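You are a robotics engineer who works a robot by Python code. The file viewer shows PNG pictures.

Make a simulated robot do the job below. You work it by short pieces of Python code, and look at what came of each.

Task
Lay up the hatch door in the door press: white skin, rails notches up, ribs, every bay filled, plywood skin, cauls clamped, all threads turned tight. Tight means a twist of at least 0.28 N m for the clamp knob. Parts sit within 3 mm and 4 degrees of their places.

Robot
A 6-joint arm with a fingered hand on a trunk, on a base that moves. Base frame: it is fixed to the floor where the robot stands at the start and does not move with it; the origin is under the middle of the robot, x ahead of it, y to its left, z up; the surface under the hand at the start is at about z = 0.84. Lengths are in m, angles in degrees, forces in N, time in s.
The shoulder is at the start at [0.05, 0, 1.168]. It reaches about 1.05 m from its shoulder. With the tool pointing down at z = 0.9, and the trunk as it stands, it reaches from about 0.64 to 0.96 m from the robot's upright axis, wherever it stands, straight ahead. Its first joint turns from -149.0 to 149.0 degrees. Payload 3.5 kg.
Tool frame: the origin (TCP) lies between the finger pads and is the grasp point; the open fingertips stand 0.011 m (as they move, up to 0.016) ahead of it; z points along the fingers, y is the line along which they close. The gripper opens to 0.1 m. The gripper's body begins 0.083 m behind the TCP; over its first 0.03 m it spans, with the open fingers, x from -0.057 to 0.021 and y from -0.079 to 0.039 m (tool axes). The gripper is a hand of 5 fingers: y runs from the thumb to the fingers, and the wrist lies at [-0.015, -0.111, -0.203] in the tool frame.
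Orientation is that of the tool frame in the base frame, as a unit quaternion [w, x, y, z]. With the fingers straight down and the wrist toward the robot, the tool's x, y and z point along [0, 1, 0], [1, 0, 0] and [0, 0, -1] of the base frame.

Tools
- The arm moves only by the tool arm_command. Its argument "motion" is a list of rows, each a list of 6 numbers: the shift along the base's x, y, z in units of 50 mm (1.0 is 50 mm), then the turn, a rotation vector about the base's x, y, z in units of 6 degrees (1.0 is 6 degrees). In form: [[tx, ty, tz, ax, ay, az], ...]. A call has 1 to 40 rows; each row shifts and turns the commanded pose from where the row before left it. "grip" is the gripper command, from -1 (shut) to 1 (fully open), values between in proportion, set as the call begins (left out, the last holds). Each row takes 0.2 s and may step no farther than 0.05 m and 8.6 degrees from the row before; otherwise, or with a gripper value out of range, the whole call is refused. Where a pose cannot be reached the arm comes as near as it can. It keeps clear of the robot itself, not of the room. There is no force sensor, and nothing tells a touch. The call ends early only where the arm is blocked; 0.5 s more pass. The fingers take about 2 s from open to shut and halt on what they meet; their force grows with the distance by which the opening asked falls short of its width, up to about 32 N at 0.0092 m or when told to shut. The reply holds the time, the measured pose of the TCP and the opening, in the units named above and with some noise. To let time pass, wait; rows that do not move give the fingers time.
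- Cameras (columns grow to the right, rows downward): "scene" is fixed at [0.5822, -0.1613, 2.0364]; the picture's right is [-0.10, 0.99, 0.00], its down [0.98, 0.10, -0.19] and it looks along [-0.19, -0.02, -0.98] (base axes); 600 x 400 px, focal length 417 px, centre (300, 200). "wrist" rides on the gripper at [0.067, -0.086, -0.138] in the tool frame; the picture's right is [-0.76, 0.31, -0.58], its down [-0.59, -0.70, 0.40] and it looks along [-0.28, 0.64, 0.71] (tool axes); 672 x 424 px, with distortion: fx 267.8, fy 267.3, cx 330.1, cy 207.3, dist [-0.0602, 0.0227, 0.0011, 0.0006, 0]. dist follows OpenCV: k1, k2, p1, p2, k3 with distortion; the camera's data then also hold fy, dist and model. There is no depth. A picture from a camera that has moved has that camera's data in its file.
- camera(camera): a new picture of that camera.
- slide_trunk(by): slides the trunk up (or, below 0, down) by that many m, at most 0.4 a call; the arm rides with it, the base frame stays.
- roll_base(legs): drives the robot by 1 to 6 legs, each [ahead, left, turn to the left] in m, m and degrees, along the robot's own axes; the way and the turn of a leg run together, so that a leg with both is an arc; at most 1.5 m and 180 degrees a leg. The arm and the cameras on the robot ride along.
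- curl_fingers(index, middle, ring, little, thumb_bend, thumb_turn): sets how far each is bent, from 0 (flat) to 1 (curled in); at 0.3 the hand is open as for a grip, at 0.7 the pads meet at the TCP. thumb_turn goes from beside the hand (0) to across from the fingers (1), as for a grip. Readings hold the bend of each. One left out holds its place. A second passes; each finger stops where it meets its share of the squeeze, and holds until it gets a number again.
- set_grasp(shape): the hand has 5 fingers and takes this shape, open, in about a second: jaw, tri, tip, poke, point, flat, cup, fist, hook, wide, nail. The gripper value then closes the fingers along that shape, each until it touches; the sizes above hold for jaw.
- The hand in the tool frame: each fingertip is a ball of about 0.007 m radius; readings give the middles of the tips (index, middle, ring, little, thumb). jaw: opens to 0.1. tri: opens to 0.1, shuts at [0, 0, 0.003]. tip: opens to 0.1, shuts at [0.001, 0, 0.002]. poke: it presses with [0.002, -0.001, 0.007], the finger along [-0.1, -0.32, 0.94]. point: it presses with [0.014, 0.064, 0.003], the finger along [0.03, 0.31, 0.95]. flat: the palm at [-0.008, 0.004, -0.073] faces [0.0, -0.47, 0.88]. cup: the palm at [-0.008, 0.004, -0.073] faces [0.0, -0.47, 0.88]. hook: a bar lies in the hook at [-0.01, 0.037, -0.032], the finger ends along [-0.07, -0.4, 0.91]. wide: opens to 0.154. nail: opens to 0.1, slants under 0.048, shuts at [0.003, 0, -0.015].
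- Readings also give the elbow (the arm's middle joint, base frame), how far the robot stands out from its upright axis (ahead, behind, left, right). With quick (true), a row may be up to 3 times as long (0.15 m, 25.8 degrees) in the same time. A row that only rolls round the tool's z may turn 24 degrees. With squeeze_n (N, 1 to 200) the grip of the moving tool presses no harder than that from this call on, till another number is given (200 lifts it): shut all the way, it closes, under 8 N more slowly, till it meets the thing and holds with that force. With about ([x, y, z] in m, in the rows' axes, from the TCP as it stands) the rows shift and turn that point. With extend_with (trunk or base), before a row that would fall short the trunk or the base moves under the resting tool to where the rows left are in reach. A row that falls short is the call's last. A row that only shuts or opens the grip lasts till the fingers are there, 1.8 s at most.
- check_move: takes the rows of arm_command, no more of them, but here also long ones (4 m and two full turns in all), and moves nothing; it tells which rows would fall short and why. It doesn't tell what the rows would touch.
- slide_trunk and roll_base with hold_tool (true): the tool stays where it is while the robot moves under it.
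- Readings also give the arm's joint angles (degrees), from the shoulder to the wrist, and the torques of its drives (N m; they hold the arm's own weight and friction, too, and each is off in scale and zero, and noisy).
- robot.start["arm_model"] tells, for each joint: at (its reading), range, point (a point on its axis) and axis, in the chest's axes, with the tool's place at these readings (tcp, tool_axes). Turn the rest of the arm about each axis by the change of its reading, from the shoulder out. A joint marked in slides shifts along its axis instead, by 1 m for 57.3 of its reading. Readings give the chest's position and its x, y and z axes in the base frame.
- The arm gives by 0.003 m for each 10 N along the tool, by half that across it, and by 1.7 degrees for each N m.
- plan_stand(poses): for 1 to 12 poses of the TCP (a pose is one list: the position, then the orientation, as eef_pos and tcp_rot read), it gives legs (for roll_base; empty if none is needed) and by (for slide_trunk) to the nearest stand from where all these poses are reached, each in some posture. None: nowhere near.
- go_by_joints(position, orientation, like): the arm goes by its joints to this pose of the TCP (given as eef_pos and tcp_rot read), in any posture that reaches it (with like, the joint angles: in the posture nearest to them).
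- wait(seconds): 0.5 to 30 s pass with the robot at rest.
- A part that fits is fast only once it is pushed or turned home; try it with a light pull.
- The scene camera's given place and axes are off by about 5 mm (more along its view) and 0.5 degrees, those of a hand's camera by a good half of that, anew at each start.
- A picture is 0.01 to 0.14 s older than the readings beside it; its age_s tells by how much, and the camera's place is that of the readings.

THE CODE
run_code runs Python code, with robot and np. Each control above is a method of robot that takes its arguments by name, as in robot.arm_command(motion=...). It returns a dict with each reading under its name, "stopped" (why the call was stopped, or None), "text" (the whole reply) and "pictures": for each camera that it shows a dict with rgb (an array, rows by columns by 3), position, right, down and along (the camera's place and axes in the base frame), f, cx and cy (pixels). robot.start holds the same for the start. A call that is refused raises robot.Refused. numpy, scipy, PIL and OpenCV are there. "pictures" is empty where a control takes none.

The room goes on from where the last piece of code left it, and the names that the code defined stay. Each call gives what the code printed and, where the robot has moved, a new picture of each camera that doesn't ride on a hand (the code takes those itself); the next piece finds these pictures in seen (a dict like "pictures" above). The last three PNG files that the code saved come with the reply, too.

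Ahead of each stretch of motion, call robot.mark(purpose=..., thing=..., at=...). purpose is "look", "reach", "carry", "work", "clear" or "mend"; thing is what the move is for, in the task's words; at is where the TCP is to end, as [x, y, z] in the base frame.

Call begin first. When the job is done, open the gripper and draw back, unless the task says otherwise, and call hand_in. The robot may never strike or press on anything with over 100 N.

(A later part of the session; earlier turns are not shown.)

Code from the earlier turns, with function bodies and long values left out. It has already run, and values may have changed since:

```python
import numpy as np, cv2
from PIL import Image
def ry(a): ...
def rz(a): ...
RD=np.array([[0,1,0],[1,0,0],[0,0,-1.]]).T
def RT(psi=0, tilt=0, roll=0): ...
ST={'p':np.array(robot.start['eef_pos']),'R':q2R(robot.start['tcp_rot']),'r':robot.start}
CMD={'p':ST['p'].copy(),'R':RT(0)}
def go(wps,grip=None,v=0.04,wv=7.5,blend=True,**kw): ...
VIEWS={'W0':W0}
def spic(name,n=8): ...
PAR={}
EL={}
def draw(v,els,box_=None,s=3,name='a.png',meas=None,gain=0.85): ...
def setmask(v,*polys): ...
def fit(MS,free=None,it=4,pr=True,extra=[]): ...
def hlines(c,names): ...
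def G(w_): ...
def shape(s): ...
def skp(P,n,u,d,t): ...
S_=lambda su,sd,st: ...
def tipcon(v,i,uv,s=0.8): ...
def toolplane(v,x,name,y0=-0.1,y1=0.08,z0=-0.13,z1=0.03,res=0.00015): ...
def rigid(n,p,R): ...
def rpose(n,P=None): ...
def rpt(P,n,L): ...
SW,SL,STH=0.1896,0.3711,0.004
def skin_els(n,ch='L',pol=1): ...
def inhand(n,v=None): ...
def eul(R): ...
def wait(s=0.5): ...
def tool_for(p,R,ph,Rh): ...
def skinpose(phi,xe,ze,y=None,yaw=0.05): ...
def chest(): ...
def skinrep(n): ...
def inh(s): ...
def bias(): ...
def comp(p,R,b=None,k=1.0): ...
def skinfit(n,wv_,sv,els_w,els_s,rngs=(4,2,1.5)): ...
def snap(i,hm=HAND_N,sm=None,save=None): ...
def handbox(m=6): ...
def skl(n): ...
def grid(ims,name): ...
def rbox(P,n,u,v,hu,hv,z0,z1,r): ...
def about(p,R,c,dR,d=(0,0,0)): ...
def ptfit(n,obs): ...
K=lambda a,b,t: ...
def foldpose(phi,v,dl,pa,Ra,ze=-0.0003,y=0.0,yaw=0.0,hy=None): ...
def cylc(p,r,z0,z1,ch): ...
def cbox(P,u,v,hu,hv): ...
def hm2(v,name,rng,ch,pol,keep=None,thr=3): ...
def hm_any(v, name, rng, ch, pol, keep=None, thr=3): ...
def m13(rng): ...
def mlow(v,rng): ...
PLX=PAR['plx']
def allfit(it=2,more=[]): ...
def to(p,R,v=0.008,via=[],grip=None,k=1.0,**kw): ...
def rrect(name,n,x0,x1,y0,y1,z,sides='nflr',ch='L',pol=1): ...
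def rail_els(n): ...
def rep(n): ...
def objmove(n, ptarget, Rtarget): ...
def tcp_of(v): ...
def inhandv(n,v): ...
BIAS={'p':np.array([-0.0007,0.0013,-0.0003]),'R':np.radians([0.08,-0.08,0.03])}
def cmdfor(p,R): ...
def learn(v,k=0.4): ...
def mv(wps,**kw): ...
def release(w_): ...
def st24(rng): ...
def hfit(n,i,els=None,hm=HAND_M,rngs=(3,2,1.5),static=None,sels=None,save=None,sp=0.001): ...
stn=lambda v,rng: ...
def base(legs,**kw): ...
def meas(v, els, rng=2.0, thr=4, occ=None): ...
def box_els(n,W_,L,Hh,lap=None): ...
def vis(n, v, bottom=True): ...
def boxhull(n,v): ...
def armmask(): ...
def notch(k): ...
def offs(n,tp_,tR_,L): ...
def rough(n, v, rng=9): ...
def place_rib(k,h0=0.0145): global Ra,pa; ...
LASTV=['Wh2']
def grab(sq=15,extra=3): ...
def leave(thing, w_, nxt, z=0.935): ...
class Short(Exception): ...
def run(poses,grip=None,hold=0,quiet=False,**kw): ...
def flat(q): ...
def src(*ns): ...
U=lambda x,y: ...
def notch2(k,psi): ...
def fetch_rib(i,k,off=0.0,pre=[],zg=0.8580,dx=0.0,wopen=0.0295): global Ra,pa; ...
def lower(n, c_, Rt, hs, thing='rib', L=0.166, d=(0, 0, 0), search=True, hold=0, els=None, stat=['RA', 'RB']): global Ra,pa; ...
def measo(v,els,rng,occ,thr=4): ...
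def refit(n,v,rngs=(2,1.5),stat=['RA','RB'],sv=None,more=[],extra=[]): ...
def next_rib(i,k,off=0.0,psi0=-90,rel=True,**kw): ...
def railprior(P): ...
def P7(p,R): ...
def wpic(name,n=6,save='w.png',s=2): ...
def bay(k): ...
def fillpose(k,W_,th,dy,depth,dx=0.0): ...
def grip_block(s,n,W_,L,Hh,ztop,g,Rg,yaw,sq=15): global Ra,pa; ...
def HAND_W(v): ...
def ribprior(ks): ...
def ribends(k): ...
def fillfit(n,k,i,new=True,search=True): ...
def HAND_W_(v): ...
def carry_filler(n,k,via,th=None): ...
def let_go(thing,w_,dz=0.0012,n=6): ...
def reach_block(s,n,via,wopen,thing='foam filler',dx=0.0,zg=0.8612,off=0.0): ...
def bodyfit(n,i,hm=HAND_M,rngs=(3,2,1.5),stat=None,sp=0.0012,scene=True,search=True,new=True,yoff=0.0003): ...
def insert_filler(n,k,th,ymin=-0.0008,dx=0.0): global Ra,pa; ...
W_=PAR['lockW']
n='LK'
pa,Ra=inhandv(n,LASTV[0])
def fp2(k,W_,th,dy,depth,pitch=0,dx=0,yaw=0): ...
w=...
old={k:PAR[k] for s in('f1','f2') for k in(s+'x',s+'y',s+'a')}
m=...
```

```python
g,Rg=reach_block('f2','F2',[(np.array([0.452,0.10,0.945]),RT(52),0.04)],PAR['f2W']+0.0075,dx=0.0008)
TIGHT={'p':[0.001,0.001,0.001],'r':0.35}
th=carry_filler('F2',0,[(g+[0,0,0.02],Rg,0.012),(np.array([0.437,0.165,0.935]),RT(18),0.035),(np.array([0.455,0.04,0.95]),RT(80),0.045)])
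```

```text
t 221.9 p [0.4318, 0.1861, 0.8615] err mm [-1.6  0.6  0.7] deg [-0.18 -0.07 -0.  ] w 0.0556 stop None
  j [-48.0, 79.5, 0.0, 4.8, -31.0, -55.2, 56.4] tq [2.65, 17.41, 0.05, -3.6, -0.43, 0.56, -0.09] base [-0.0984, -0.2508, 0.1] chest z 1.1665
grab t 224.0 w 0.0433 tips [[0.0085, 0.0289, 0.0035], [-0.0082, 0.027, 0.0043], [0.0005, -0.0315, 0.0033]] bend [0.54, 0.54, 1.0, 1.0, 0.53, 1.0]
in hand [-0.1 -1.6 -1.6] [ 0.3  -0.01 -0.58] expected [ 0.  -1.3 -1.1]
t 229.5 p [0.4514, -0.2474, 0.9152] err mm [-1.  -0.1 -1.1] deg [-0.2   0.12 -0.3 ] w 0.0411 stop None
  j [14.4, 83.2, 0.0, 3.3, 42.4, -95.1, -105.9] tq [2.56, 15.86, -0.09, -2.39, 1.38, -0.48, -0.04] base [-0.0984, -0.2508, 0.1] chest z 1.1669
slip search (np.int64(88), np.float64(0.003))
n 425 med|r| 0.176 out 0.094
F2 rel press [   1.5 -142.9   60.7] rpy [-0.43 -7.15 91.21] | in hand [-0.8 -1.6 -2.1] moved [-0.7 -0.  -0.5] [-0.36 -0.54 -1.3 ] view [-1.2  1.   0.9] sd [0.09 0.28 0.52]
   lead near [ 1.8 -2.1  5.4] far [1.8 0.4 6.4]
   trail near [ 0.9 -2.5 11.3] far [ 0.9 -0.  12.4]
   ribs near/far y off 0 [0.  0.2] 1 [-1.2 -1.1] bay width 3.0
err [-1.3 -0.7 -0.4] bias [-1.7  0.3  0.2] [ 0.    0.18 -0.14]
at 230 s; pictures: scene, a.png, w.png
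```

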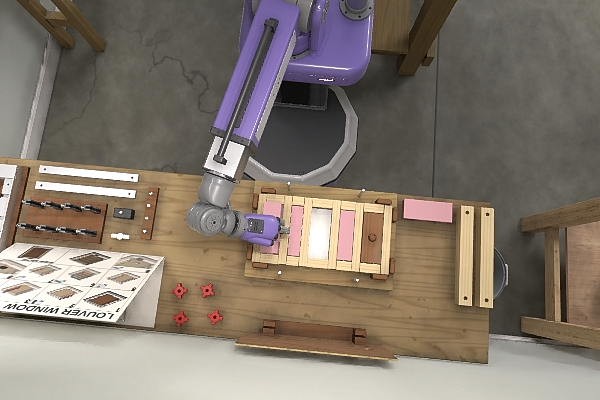

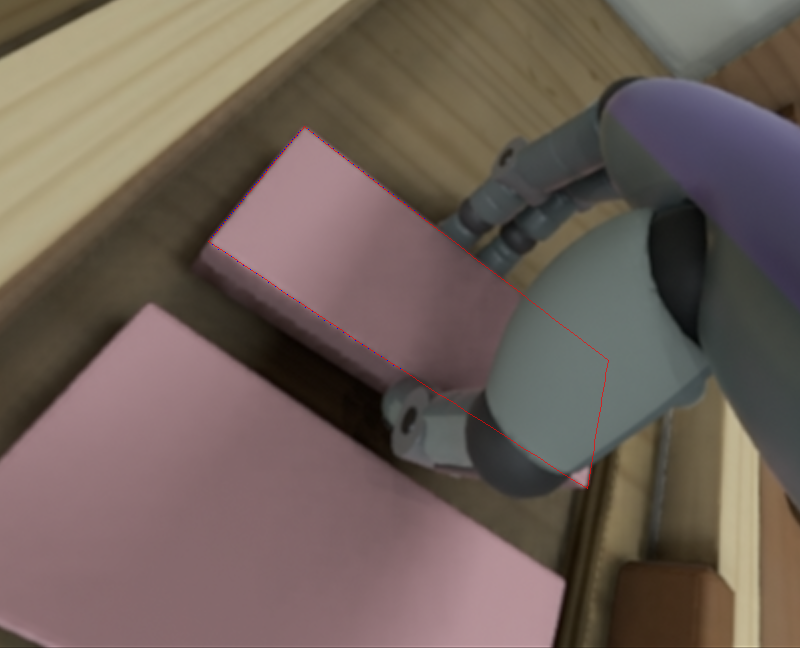

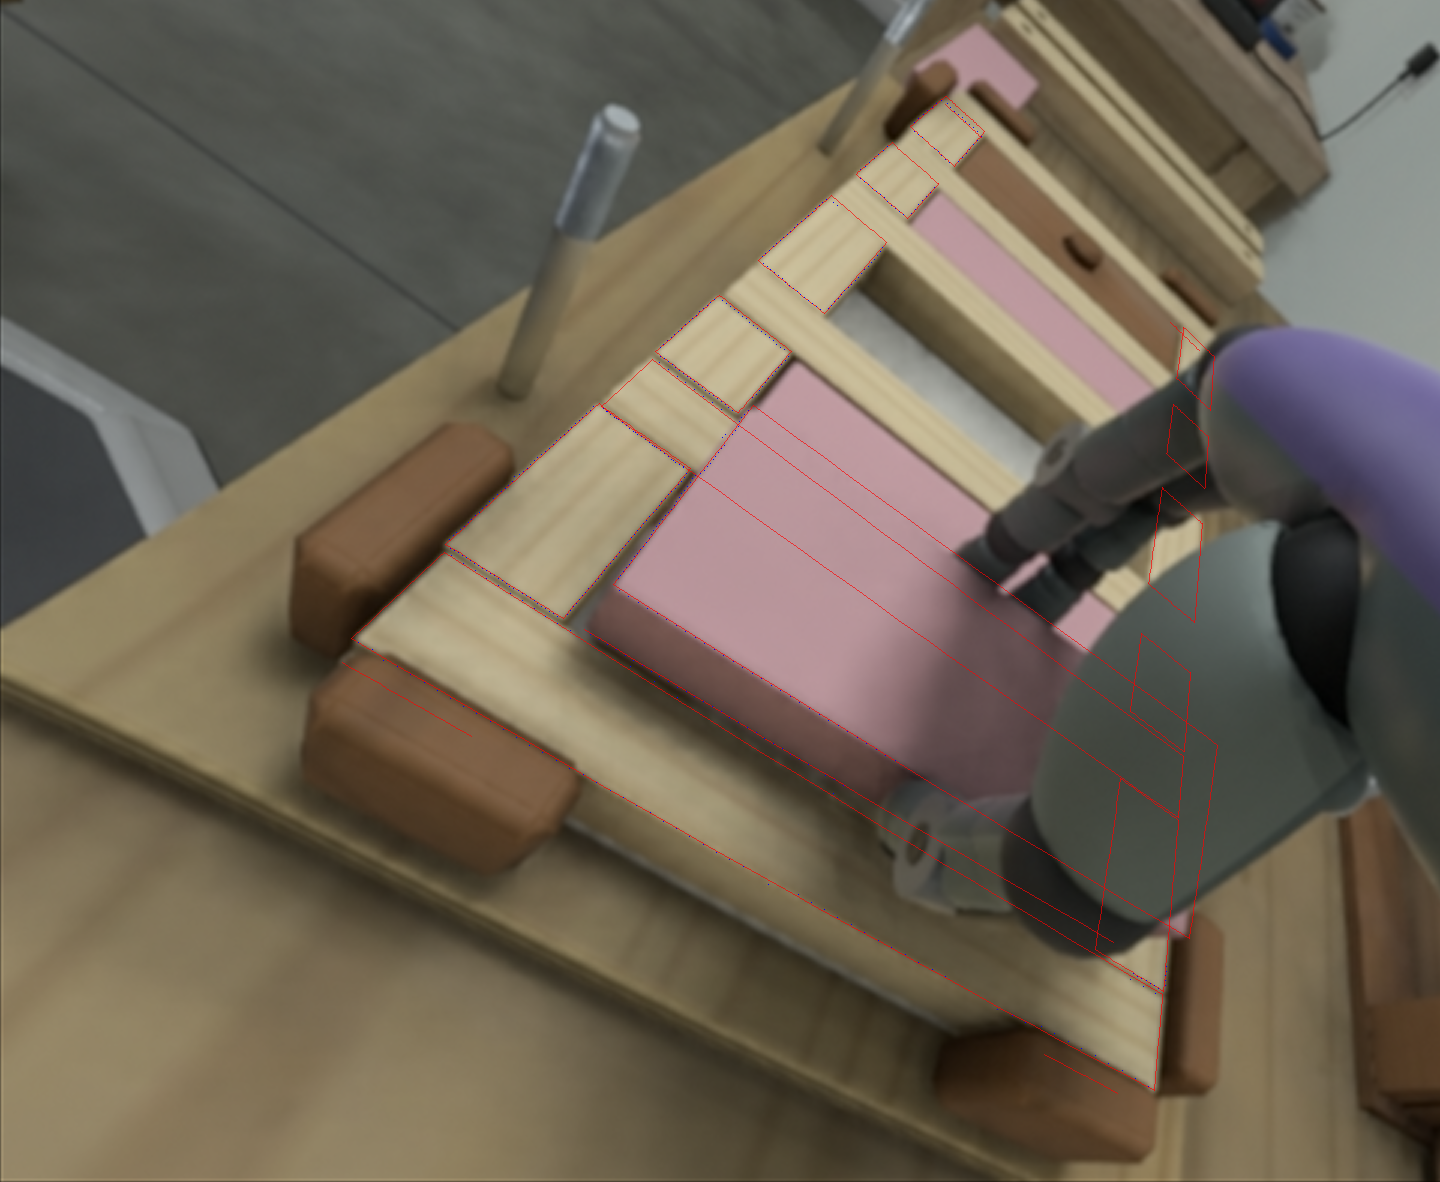

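```python
o=insert_filler('F2',0,th,ymin=-0.0010)
```

```text
dmax 8.2
t 231.4 p [0.4495, -0.243, 0.8993] err mm [-1.7  0.5  0.2] deg [ 0.07 -0.35  0.17] w 0.041 stop None
  j [11.6, 83.0, 0.0, 2.8, 36.3, -91.0, -103.7] tq [2.02, 16.04, 0.11, -2.37, 1.19, -0.25, 0.04] base [-0.0984, -0.2508, 0.1] chest z 1.1669
slip search (np.int64(122), np.float64(-0.001))
n 480 med|r| 0.175 out 0.094
F2 rel press [  -1.  -137.7   44. ] rpy [-0.66 -0.91 89.6 ] | in hand [-0.5 -1.1 -1.3] moved [0.3 0.5 0.8] [-0.48 -0.04  0.92] view [-1.8  0.6  1. ] sd [0.08 0.15 0.35]
   lead near [-1.2  2.1 -9.1] far [-1.2  0.9 -7.5]
   trail near [-0.8  2.1 -8.4] far [-0.8  0.8 -6.8]
   ribs near/far y off 0 [ 0.1 -0. ] 1 [-1.  1.] bay width 3.0
at 231 s; pictures: scene, w.png
```

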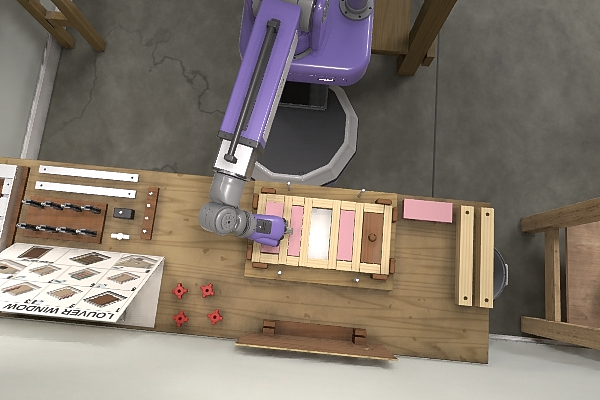

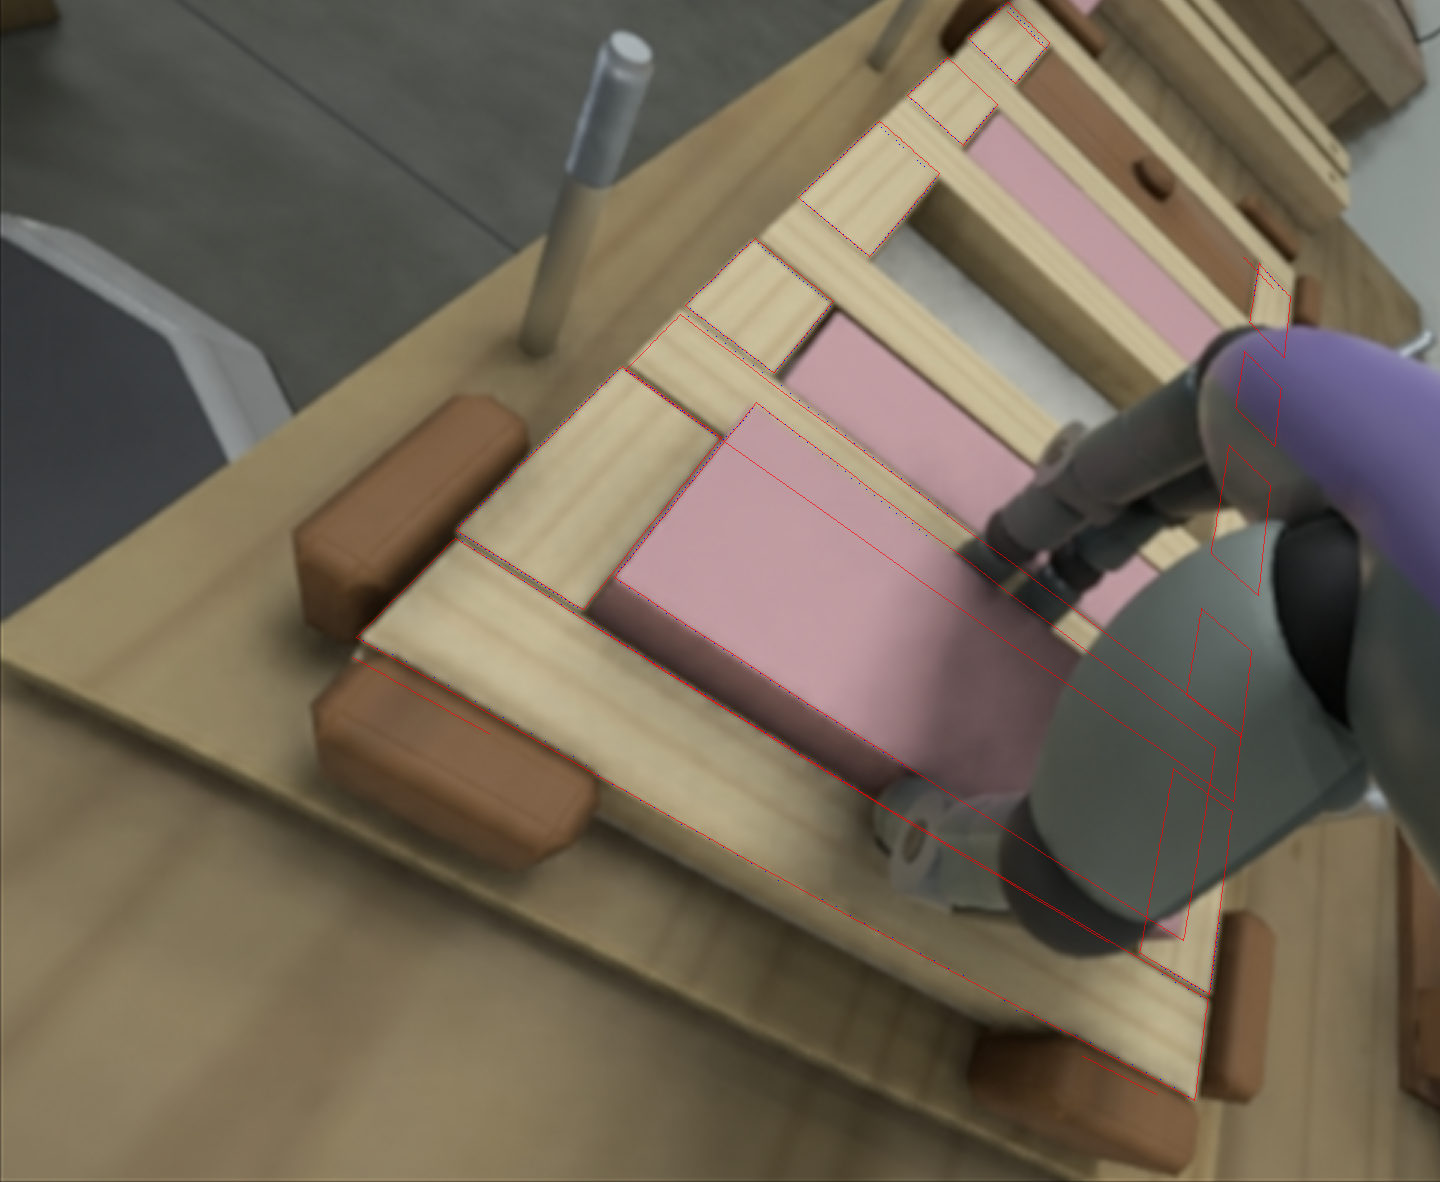

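```python
def let_go(thing,w_,d=(0,0,0.001),n=6):
    p=CMD['p']+BIAS['p'];robot.mark(purpose='clear',thing=thing,at=[float(p[0]),float(p[1]),0.94])
    run([(CMD['p']+np.array(d),CMD['R'])],grip=G(w_),hold=n,quiet=True);print('t',ST['r']['time_s'],'w',ST['r']['gripper_width'],ST['r']['bend'])
let_go('filler',0.055,d=(0.0008,-0.0006,0.0005))
wpic('WrF2',save='b.png',s=1)
g,Rg=reach_block('f1','F1',[(np.array([0.445,0.06,0.95]),RT(80),0.048),(np.array([0.41,0.175,0.94]),RT(40),0.045)],PAR['f1W']+0.009)
th=carry_filler('F1',2,[(g+[0,0,0.02],Rg,0.012),(np.array([0.372,0.19,0.93]),RT(12),0.035),(np.array([0.415,0.17,0.945]),RT(42),0.045),(np.array([0.452,0.05,0.95]),RT(85),0.045)])
```

```text
t 233.1 w 0.0562 [0.48, 0.48, 0.94, 0.97, 0.47, 1.0]
t 237.9 p [0.355, 0.1851, 0.8608] err mm [-2.1  0.5 -0.2] deg [-0.16 -0.14  0.12] w 0.0667 stop None
  j [-54.9, 78.5, 0.0, 2.3, -35.0, -59.6, 67.4] tq [2.47, 16.54, -0.06, -3.92, -0.61, 0.39, -0.09] base [-0.0984, -0.2508, 0.1] chest z 1.1675
grab t 240.1 w 0.0496 tips [[0.0094, 0.03, 0.0036], [-0.0079, 0.0305, 0.0032], [0.0003, -0.0354, 0.0035]] bend [0.51, 0.51, 0.99, 1.0, 0.5, 1.0]
in hand [ 0.1 -2.3 -1.8] [ 0.24  0.08 -0.44] expected [-0.  -2.1 -1.1]
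t 244.2 p [0.4508, -0.1118, 0.9175] err mm [-1.5  1.9  1. ] deg [ 0.08  0.11 -0.  ] w 0.0498 stop None
  j [-0.3, 83.3, 0.0, 2.3, 43.6, -85.2, -95.4] tq [2.07, 16.05, -0.03, -2.3, 1.3, -0.09, 0.01] base [-0.0984, -0.2508, 0.1] chest z 1.1671
slip search (np.int64(148), np.float64(-0.002))
n 566 med|r| 0.154 out 0.03
F1 rel press [  0.3 -10.1  64.1] rpy [-0.64 -7.32 90.19] | in hand [-0.3 -2.4 -3.9] moved [-0.4 -0.2 -2.1] [-0.82 -0.77  0.09] view [0.7 0.4 0.7] sd [0.07 0.17 0.26]
   lead near [ 0.4 -0.   8. ] far [ 0.4 -0.   9.5]
   trail near [ 0.3 -0.5 15.1] far [ 0.3 -0.5 16.7]
   ribs near/far y off 2 [ 0.3 -0.2] 3 [-0.4 -0.6] bay width 2.7
err [-1.8 -0.2  1.3] bias [-1.8  0.2  0.5] [ 0.11  0.22 -0.09]
at 244 s; pictures: scene, b.png, a.png, w.png
```

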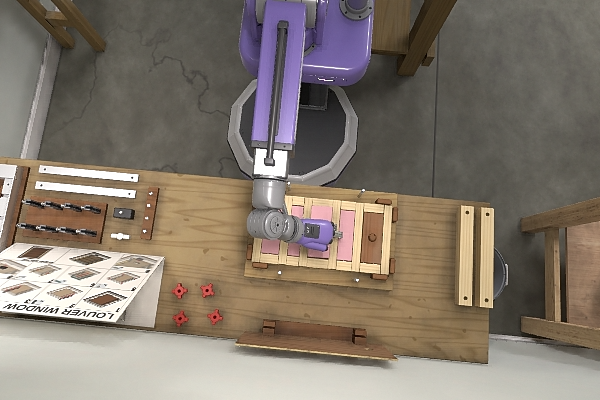

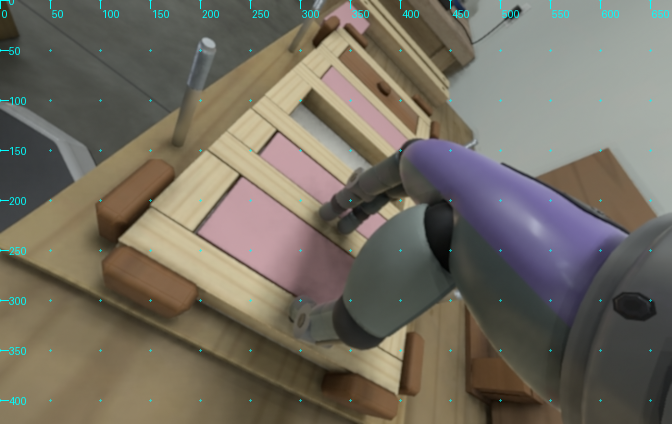

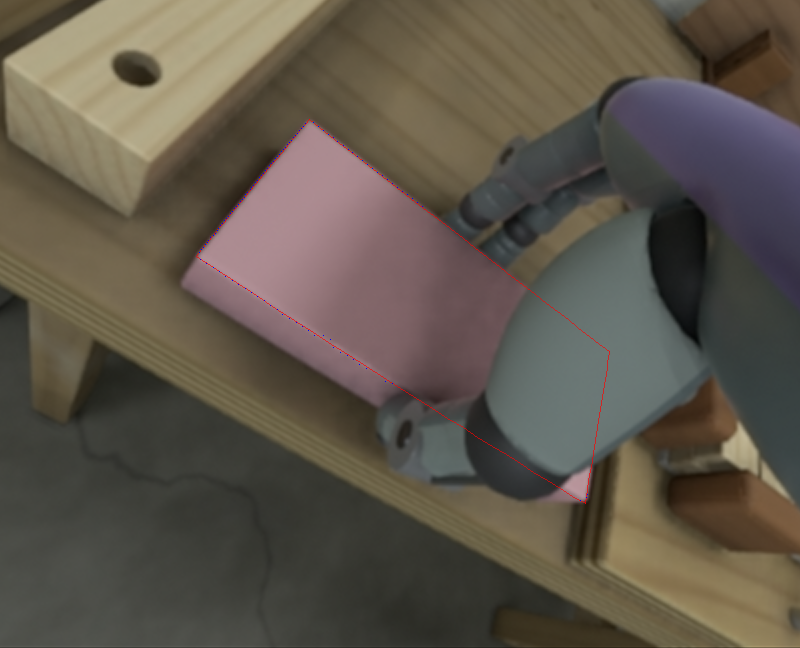

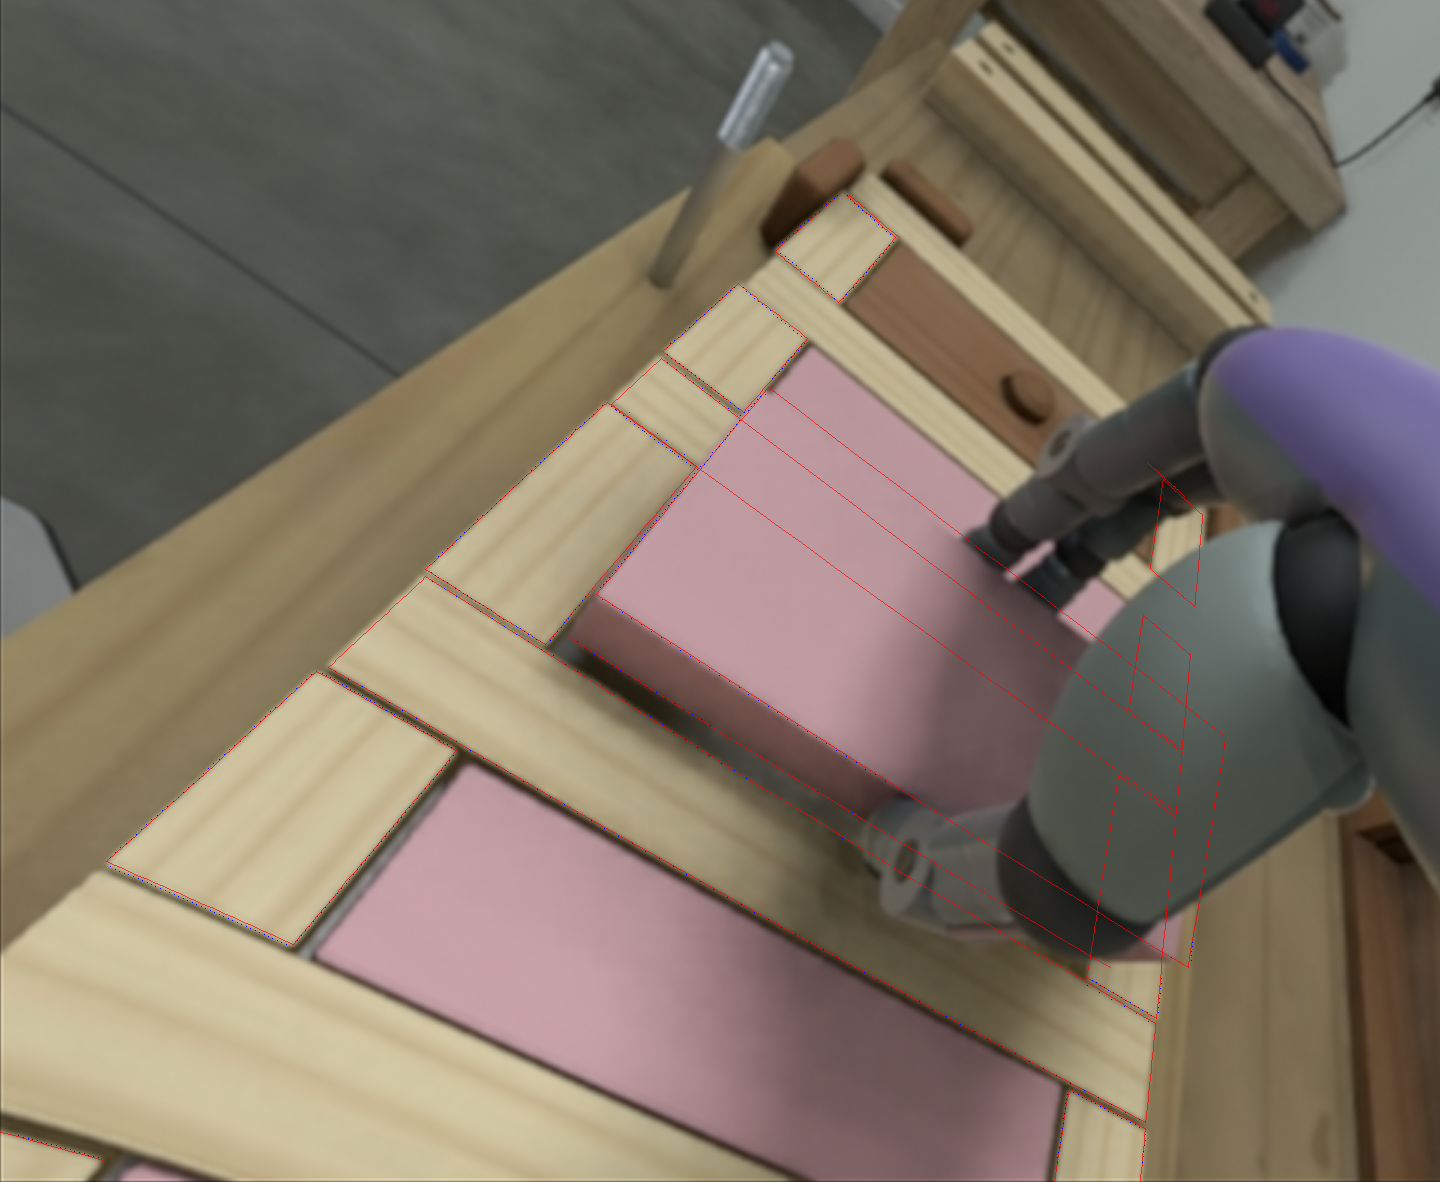

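```python
v='WhF1';n='F1';tp,tR=tcp_of(v);rigid(n,tp+tR@pa,tR@Ra)
e_=EL.pop('F1.t.r');TIGHT={'p':[0.001,0.001,0.0005],'r':0.2}
o=fillfit(n,2,'hF1',new=False);Image.open('w.png').save('a.png')
o=insert_filler('F1',2,th,ymin=-0.0009);EL['F1.t.r']=e_
```

```text
n 556 med|r| 0.166 out 0.023
F1 rel press [ 0.2 -9.3 62.2] rpy [ 6.000e-02 -6.930e+00  9.021e+01] | in hand [-0.2 -1.9 -1.9] moved [-0.3  0.4 -0.1] [-0.41 -0.06  0.06] view [0.7 0.3 0.7] sd [0.07 0.2  0.38]
   lead near [0.  0.5 7.1] far [0.  0.7 6.9]
   trail near [-0.1  0.1 13.8] far [-0.1  0.3 13.7]
   ribs near/far y off 2 [ 0.3 -0.2] 3 [-0.5 -0.3] bay width 2.7
dmax 9.3
t 246.4 p [0.452, -0.1113, 0.8981] err mm [-0.3  0.3  1.4] deg [ 0.13 -0.31  0.05] w 0.0498 stop None
  j [-3.1, 82.8, 0.0, 2.3, 36.7, -82.2, -92.9] tq [1.69, 13.83, -0.03, -2.37, 1.18, 0.0, 0.02] base [-0.0984, -0.2508, 0.1] chest z 1.1671
slip search (np.int64(136), np.float64(-0.002))
n 618 med|r| 0.150 out 0.021
F1 rel press [-0.1 -7.1 43.1] rpy [-2.000e-02  2.300e-01  8.997e+01] | in hand [ 0.3 -1.7 -1.6] moved [0.6 0.2 0.2] [0.06 0.13 0.18] view [-0.5  1.1  0.2] sd [0.06 0.15 0.28]
   lead near [-0.4 -0.2 -8.8] far [-0.4 -0.6 -8.8]
   trail near [-0.2 -0.2 -9.1] far [-0.2 -0.6 -9. ]
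   ribs near/far y off 2 [ 0.  -0.6] 3 [-0.9 -0.1] bay width 2.7
at 246 s; pictures: scene, a.png, w.png
```

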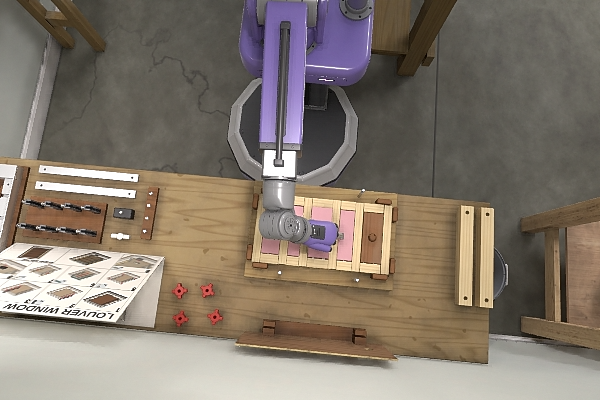

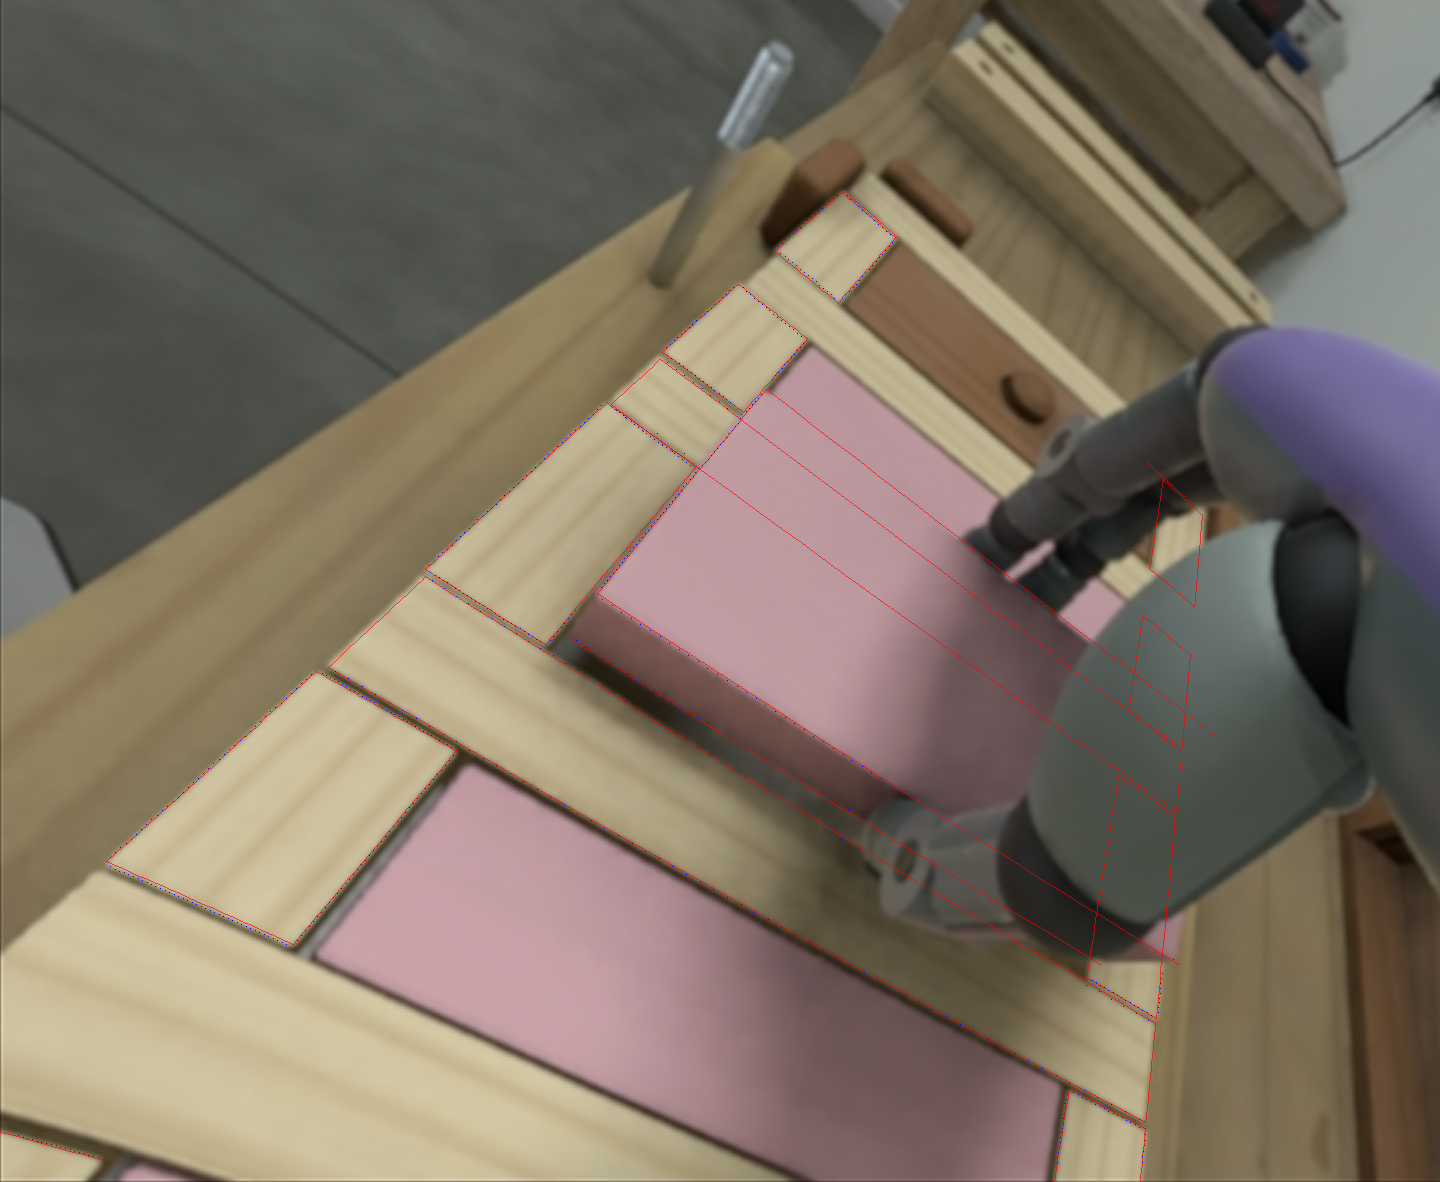

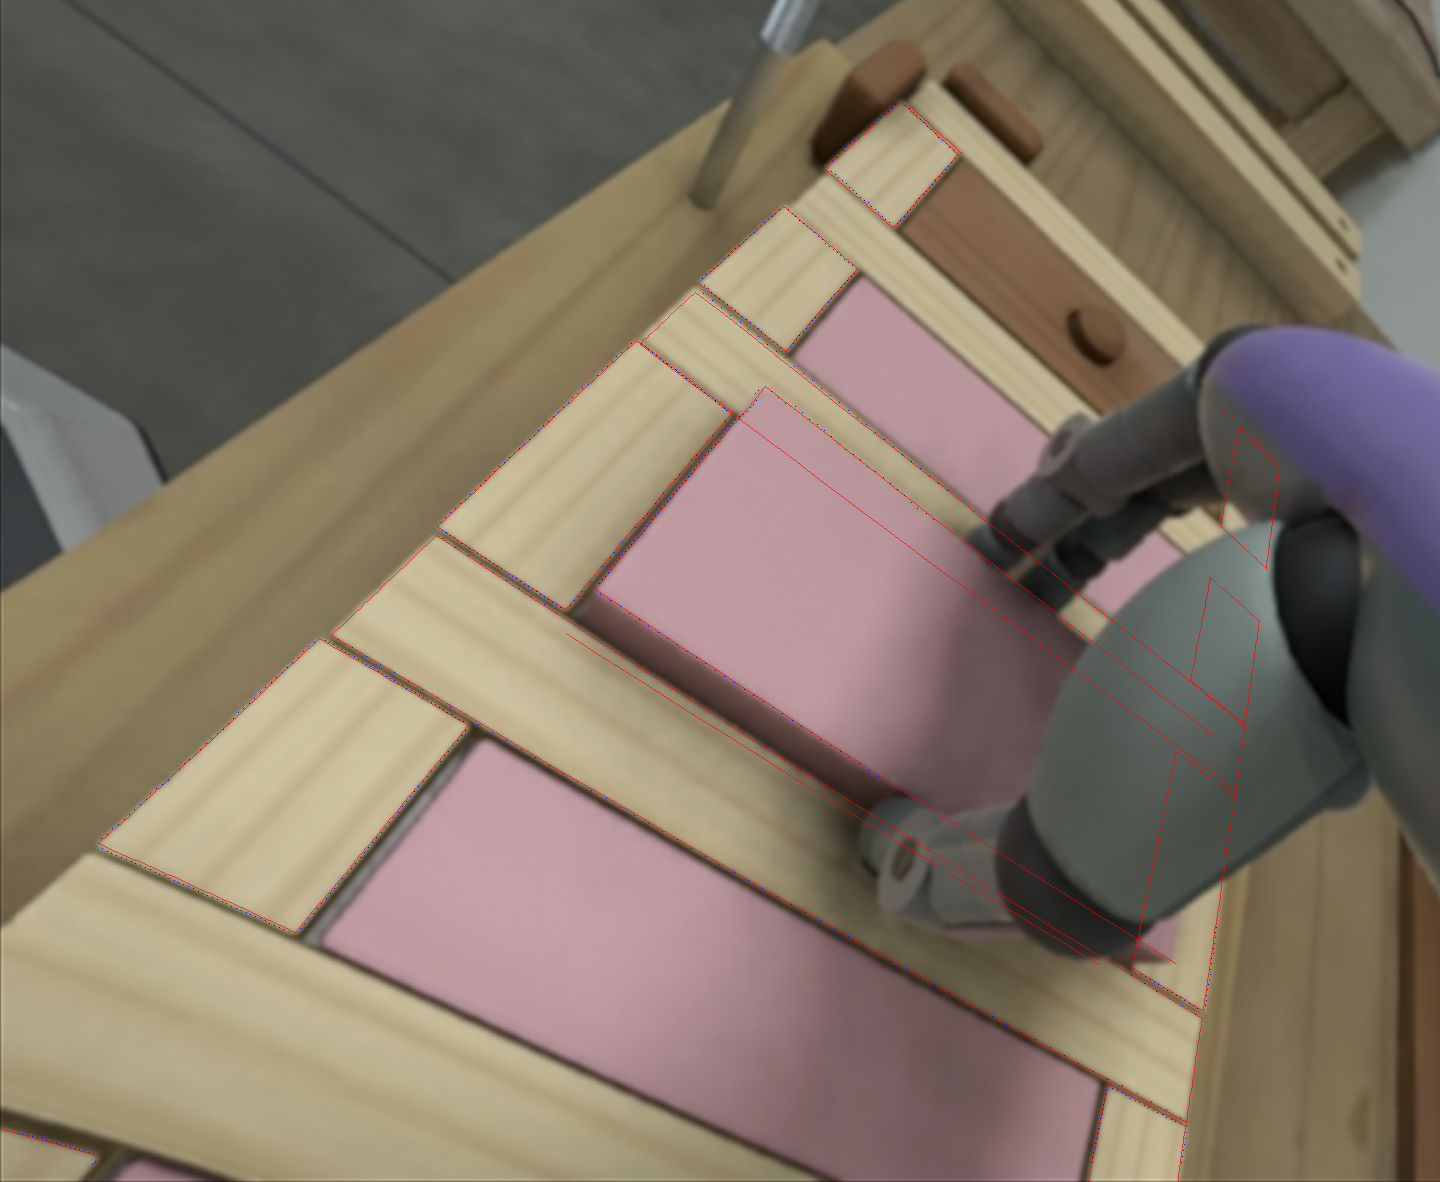

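```python
let_go('filler',0.063,d=(0,0,0.0015))
wpic('WrF1',save='w.png');spic('SrF1')
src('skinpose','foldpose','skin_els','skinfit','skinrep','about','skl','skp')
print(SW,SL,STH,PLX,[ (k,round(PAR[k],4)) for k in PAR if k[:2] in('ps','pl','sk','ws') ])
for v,c in VIEWS.items():
    if v[0]=='W' and 'cp' in c and c['rd']['time_s']<62: 
        R=c['cR'];y=R[:,1];print(v,c['rd']['time_s'],np.round(c['cp'],4),'tilt',round(np.degrees(np.arctan2(R[0,2],-R[2,2])),1),eul(R@RD.T),c['rd']['gripper_width'],c['rd']['shape'],c['rd']['robot x, y, heading'],c['rd']['joint angles'])
```

```text
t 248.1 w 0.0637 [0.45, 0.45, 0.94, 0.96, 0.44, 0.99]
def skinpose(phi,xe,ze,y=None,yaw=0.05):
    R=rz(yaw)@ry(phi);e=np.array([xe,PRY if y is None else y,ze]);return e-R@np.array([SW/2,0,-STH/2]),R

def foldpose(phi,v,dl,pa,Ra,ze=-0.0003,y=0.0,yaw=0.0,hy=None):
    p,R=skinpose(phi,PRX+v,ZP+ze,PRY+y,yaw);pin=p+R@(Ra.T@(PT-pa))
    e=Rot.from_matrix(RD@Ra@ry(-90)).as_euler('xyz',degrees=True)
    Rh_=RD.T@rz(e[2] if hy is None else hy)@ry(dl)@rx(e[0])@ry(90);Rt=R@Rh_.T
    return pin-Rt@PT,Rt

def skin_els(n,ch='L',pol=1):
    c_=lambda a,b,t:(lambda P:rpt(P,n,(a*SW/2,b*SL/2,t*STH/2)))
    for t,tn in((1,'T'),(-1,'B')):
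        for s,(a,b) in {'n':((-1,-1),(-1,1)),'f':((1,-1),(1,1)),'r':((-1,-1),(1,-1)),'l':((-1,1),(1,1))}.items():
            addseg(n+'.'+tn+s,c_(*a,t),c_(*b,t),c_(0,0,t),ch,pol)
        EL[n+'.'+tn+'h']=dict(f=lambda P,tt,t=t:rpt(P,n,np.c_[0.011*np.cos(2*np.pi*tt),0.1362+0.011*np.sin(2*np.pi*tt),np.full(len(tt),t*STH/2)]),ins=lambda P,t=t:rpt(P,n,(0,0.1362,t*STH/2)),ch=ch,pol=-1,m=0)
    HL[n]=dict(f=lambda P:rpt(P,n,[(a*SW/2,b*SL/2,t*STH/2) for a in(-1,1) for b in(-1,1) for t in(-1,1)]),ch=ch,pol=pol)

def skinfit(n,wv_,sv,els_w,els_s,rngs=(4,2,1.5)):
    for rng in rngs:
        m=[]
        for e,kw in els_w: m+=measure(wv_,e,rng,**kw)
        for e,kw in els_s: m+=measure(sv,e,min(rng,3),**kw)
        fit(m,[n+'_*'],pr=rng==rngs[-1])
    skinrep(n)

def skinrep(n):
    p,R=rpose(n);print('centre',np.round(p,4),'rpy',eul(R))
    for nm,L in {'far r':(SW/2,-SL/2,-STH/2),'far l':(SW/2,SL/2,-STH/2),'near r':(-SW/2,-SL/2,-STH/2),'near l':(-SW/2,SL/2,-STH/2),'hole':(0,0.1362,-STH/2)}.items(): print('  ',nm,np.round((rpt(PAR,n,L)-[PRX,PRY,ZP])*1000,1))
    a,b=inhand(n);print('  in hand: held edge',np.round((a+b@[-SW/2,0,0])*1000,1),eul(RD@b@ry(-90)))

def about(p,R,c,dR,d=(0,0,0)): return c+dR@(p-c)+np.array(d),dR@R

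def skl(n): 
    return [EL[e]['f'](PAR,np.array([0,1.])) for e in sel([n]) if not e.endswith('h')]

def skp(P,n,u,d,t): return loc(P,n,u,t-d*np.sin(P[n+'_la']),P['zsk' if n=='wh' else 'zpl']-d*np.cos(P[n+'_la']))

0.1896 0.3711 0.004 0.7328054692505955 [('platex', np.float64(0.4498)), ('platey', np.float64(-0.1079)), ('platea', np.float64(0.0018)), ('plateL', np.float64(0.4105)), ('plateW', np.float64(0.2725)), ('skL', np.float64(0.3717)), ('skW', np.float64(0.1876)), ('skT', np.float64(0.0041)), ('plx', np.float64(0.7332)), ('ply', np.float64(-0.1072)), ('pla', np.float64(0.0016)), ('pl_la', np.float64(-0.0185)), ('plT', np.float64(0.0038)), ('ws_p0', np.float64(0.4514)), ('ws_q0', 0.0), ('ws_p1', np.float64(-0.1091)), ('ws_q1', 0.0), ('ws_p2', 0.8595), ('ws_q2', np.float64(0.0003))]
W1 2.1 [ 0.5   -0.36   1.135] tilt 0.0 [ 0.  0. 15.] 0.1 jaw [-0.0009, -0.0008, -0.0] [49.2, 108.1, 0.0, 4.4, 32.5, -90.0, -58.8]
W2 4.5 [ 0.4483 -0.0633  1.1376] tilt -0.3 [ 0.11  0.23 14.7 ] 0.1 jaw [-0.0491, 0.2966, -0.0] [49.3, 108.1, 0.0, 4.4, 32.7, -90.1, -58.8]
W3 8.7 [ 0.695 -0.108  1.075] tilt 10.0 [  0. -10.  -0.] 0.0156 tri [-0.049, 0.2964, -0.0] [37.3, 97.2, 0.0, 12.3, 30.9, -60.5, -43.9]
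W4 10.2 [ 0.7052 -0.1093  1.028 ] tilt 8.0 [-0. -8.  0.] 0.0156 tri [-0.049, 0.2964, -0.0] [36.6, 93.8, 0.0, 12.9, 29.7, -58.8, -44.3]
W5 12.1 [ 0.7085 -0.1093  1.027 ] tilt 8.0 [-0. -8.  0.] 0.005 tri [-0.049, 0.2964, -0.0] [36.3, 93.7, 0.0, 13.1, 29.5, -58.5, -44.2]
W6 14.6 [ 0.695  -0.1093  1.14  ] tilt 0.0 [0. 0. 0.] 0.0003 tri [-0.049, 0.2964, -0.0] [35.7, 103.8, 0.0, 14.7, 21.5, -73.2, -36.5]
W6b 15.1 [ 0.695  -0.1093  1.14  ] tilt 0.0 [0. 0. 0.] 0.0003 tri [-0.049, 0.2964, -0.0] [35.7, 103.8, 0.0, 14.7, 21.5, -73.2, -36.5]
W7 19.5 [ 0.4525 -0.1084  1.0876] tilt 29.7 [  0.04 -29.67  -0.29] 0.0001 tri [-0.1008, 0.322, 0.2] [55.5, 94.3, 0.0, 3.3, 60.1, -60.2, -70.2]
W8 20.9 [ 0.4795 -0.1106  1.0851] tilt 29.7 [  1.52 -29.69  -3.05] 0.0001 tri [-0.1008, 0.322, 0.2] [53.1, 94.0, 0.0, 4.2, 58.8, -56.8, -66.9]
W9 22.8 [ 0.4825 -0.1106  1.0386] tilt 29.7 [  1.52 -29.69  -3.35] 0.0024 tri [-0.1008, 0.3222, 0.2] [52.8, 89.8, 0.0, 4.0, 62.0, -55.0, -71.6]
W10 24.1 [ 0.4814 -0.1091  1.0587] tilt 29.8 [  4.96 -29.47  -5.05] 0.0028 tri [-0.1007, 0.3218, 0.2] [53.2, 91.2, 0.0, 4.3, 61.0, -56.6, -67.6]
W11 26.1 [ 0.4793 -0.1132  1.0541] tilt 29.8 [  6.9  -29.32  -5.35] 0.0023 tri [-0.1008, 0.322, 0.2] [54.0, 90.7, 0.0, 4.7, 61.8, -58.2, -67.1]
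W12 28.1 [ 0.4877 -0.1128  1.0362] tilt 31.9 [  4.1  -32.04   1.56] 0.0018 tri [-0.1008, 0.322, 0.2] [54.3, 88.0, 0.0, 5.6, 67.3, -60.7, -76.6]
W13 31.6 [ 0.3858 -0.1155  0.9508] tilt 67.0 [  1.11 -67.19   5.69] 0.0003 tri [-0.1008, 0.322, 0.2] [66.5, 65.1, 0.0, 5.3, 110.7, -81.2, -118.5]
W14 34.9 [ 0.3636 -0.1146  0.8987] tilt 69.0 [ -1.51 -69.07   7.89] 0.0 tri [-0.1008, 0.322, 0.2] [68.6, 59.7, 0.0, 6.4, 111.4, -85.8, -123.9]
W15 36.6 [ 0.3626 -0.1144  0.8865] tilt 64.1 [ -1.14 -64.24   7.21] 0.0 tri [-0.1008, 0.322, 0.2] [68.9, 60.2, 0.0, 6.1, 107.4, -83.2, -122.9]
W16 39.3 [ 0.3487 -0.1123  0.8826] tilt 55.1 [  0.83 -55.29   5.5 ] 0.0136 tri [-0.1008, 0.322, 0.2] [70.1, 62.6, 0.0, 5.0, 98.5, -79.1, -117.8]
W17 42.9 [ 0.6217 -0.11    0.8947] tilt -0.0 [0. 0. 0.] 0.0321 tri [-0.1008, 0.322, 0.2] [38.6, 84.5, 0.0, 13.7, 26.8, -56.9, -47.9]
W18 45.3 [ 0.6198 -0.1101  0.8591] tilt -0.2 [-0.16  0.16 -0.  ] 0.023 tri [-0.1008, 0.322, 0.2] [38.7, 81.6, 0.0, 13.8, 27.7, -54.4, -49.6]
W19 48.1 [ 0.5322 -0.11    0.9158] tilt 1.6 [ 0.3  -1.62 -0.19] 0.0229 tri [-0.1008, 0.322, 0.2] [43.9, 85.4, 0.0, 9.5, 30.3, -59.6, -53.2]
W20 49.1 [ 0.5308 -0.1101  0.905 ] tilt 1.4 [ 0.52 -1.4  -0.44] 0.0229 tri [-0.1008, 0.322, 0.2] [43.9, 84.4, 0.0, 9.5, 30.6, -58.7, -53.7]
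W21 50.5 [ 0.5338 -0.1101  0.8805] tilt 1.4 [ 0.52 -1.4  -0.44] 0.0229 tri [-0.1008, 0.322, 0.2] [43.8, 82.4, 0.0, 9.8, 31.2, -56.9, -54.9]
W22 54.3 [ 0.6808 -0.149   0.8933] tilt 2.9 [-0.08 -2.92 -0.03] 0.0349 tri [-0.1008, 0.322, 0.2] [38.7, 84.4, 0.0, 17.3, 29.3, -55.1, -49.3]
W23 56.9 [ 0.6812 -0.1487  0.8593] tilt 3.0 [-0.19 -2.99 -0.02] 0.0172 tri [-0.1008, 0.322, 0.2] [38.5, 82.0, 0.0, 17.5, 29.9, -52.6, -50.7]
at 248 s; pictures: scene, w.png
```

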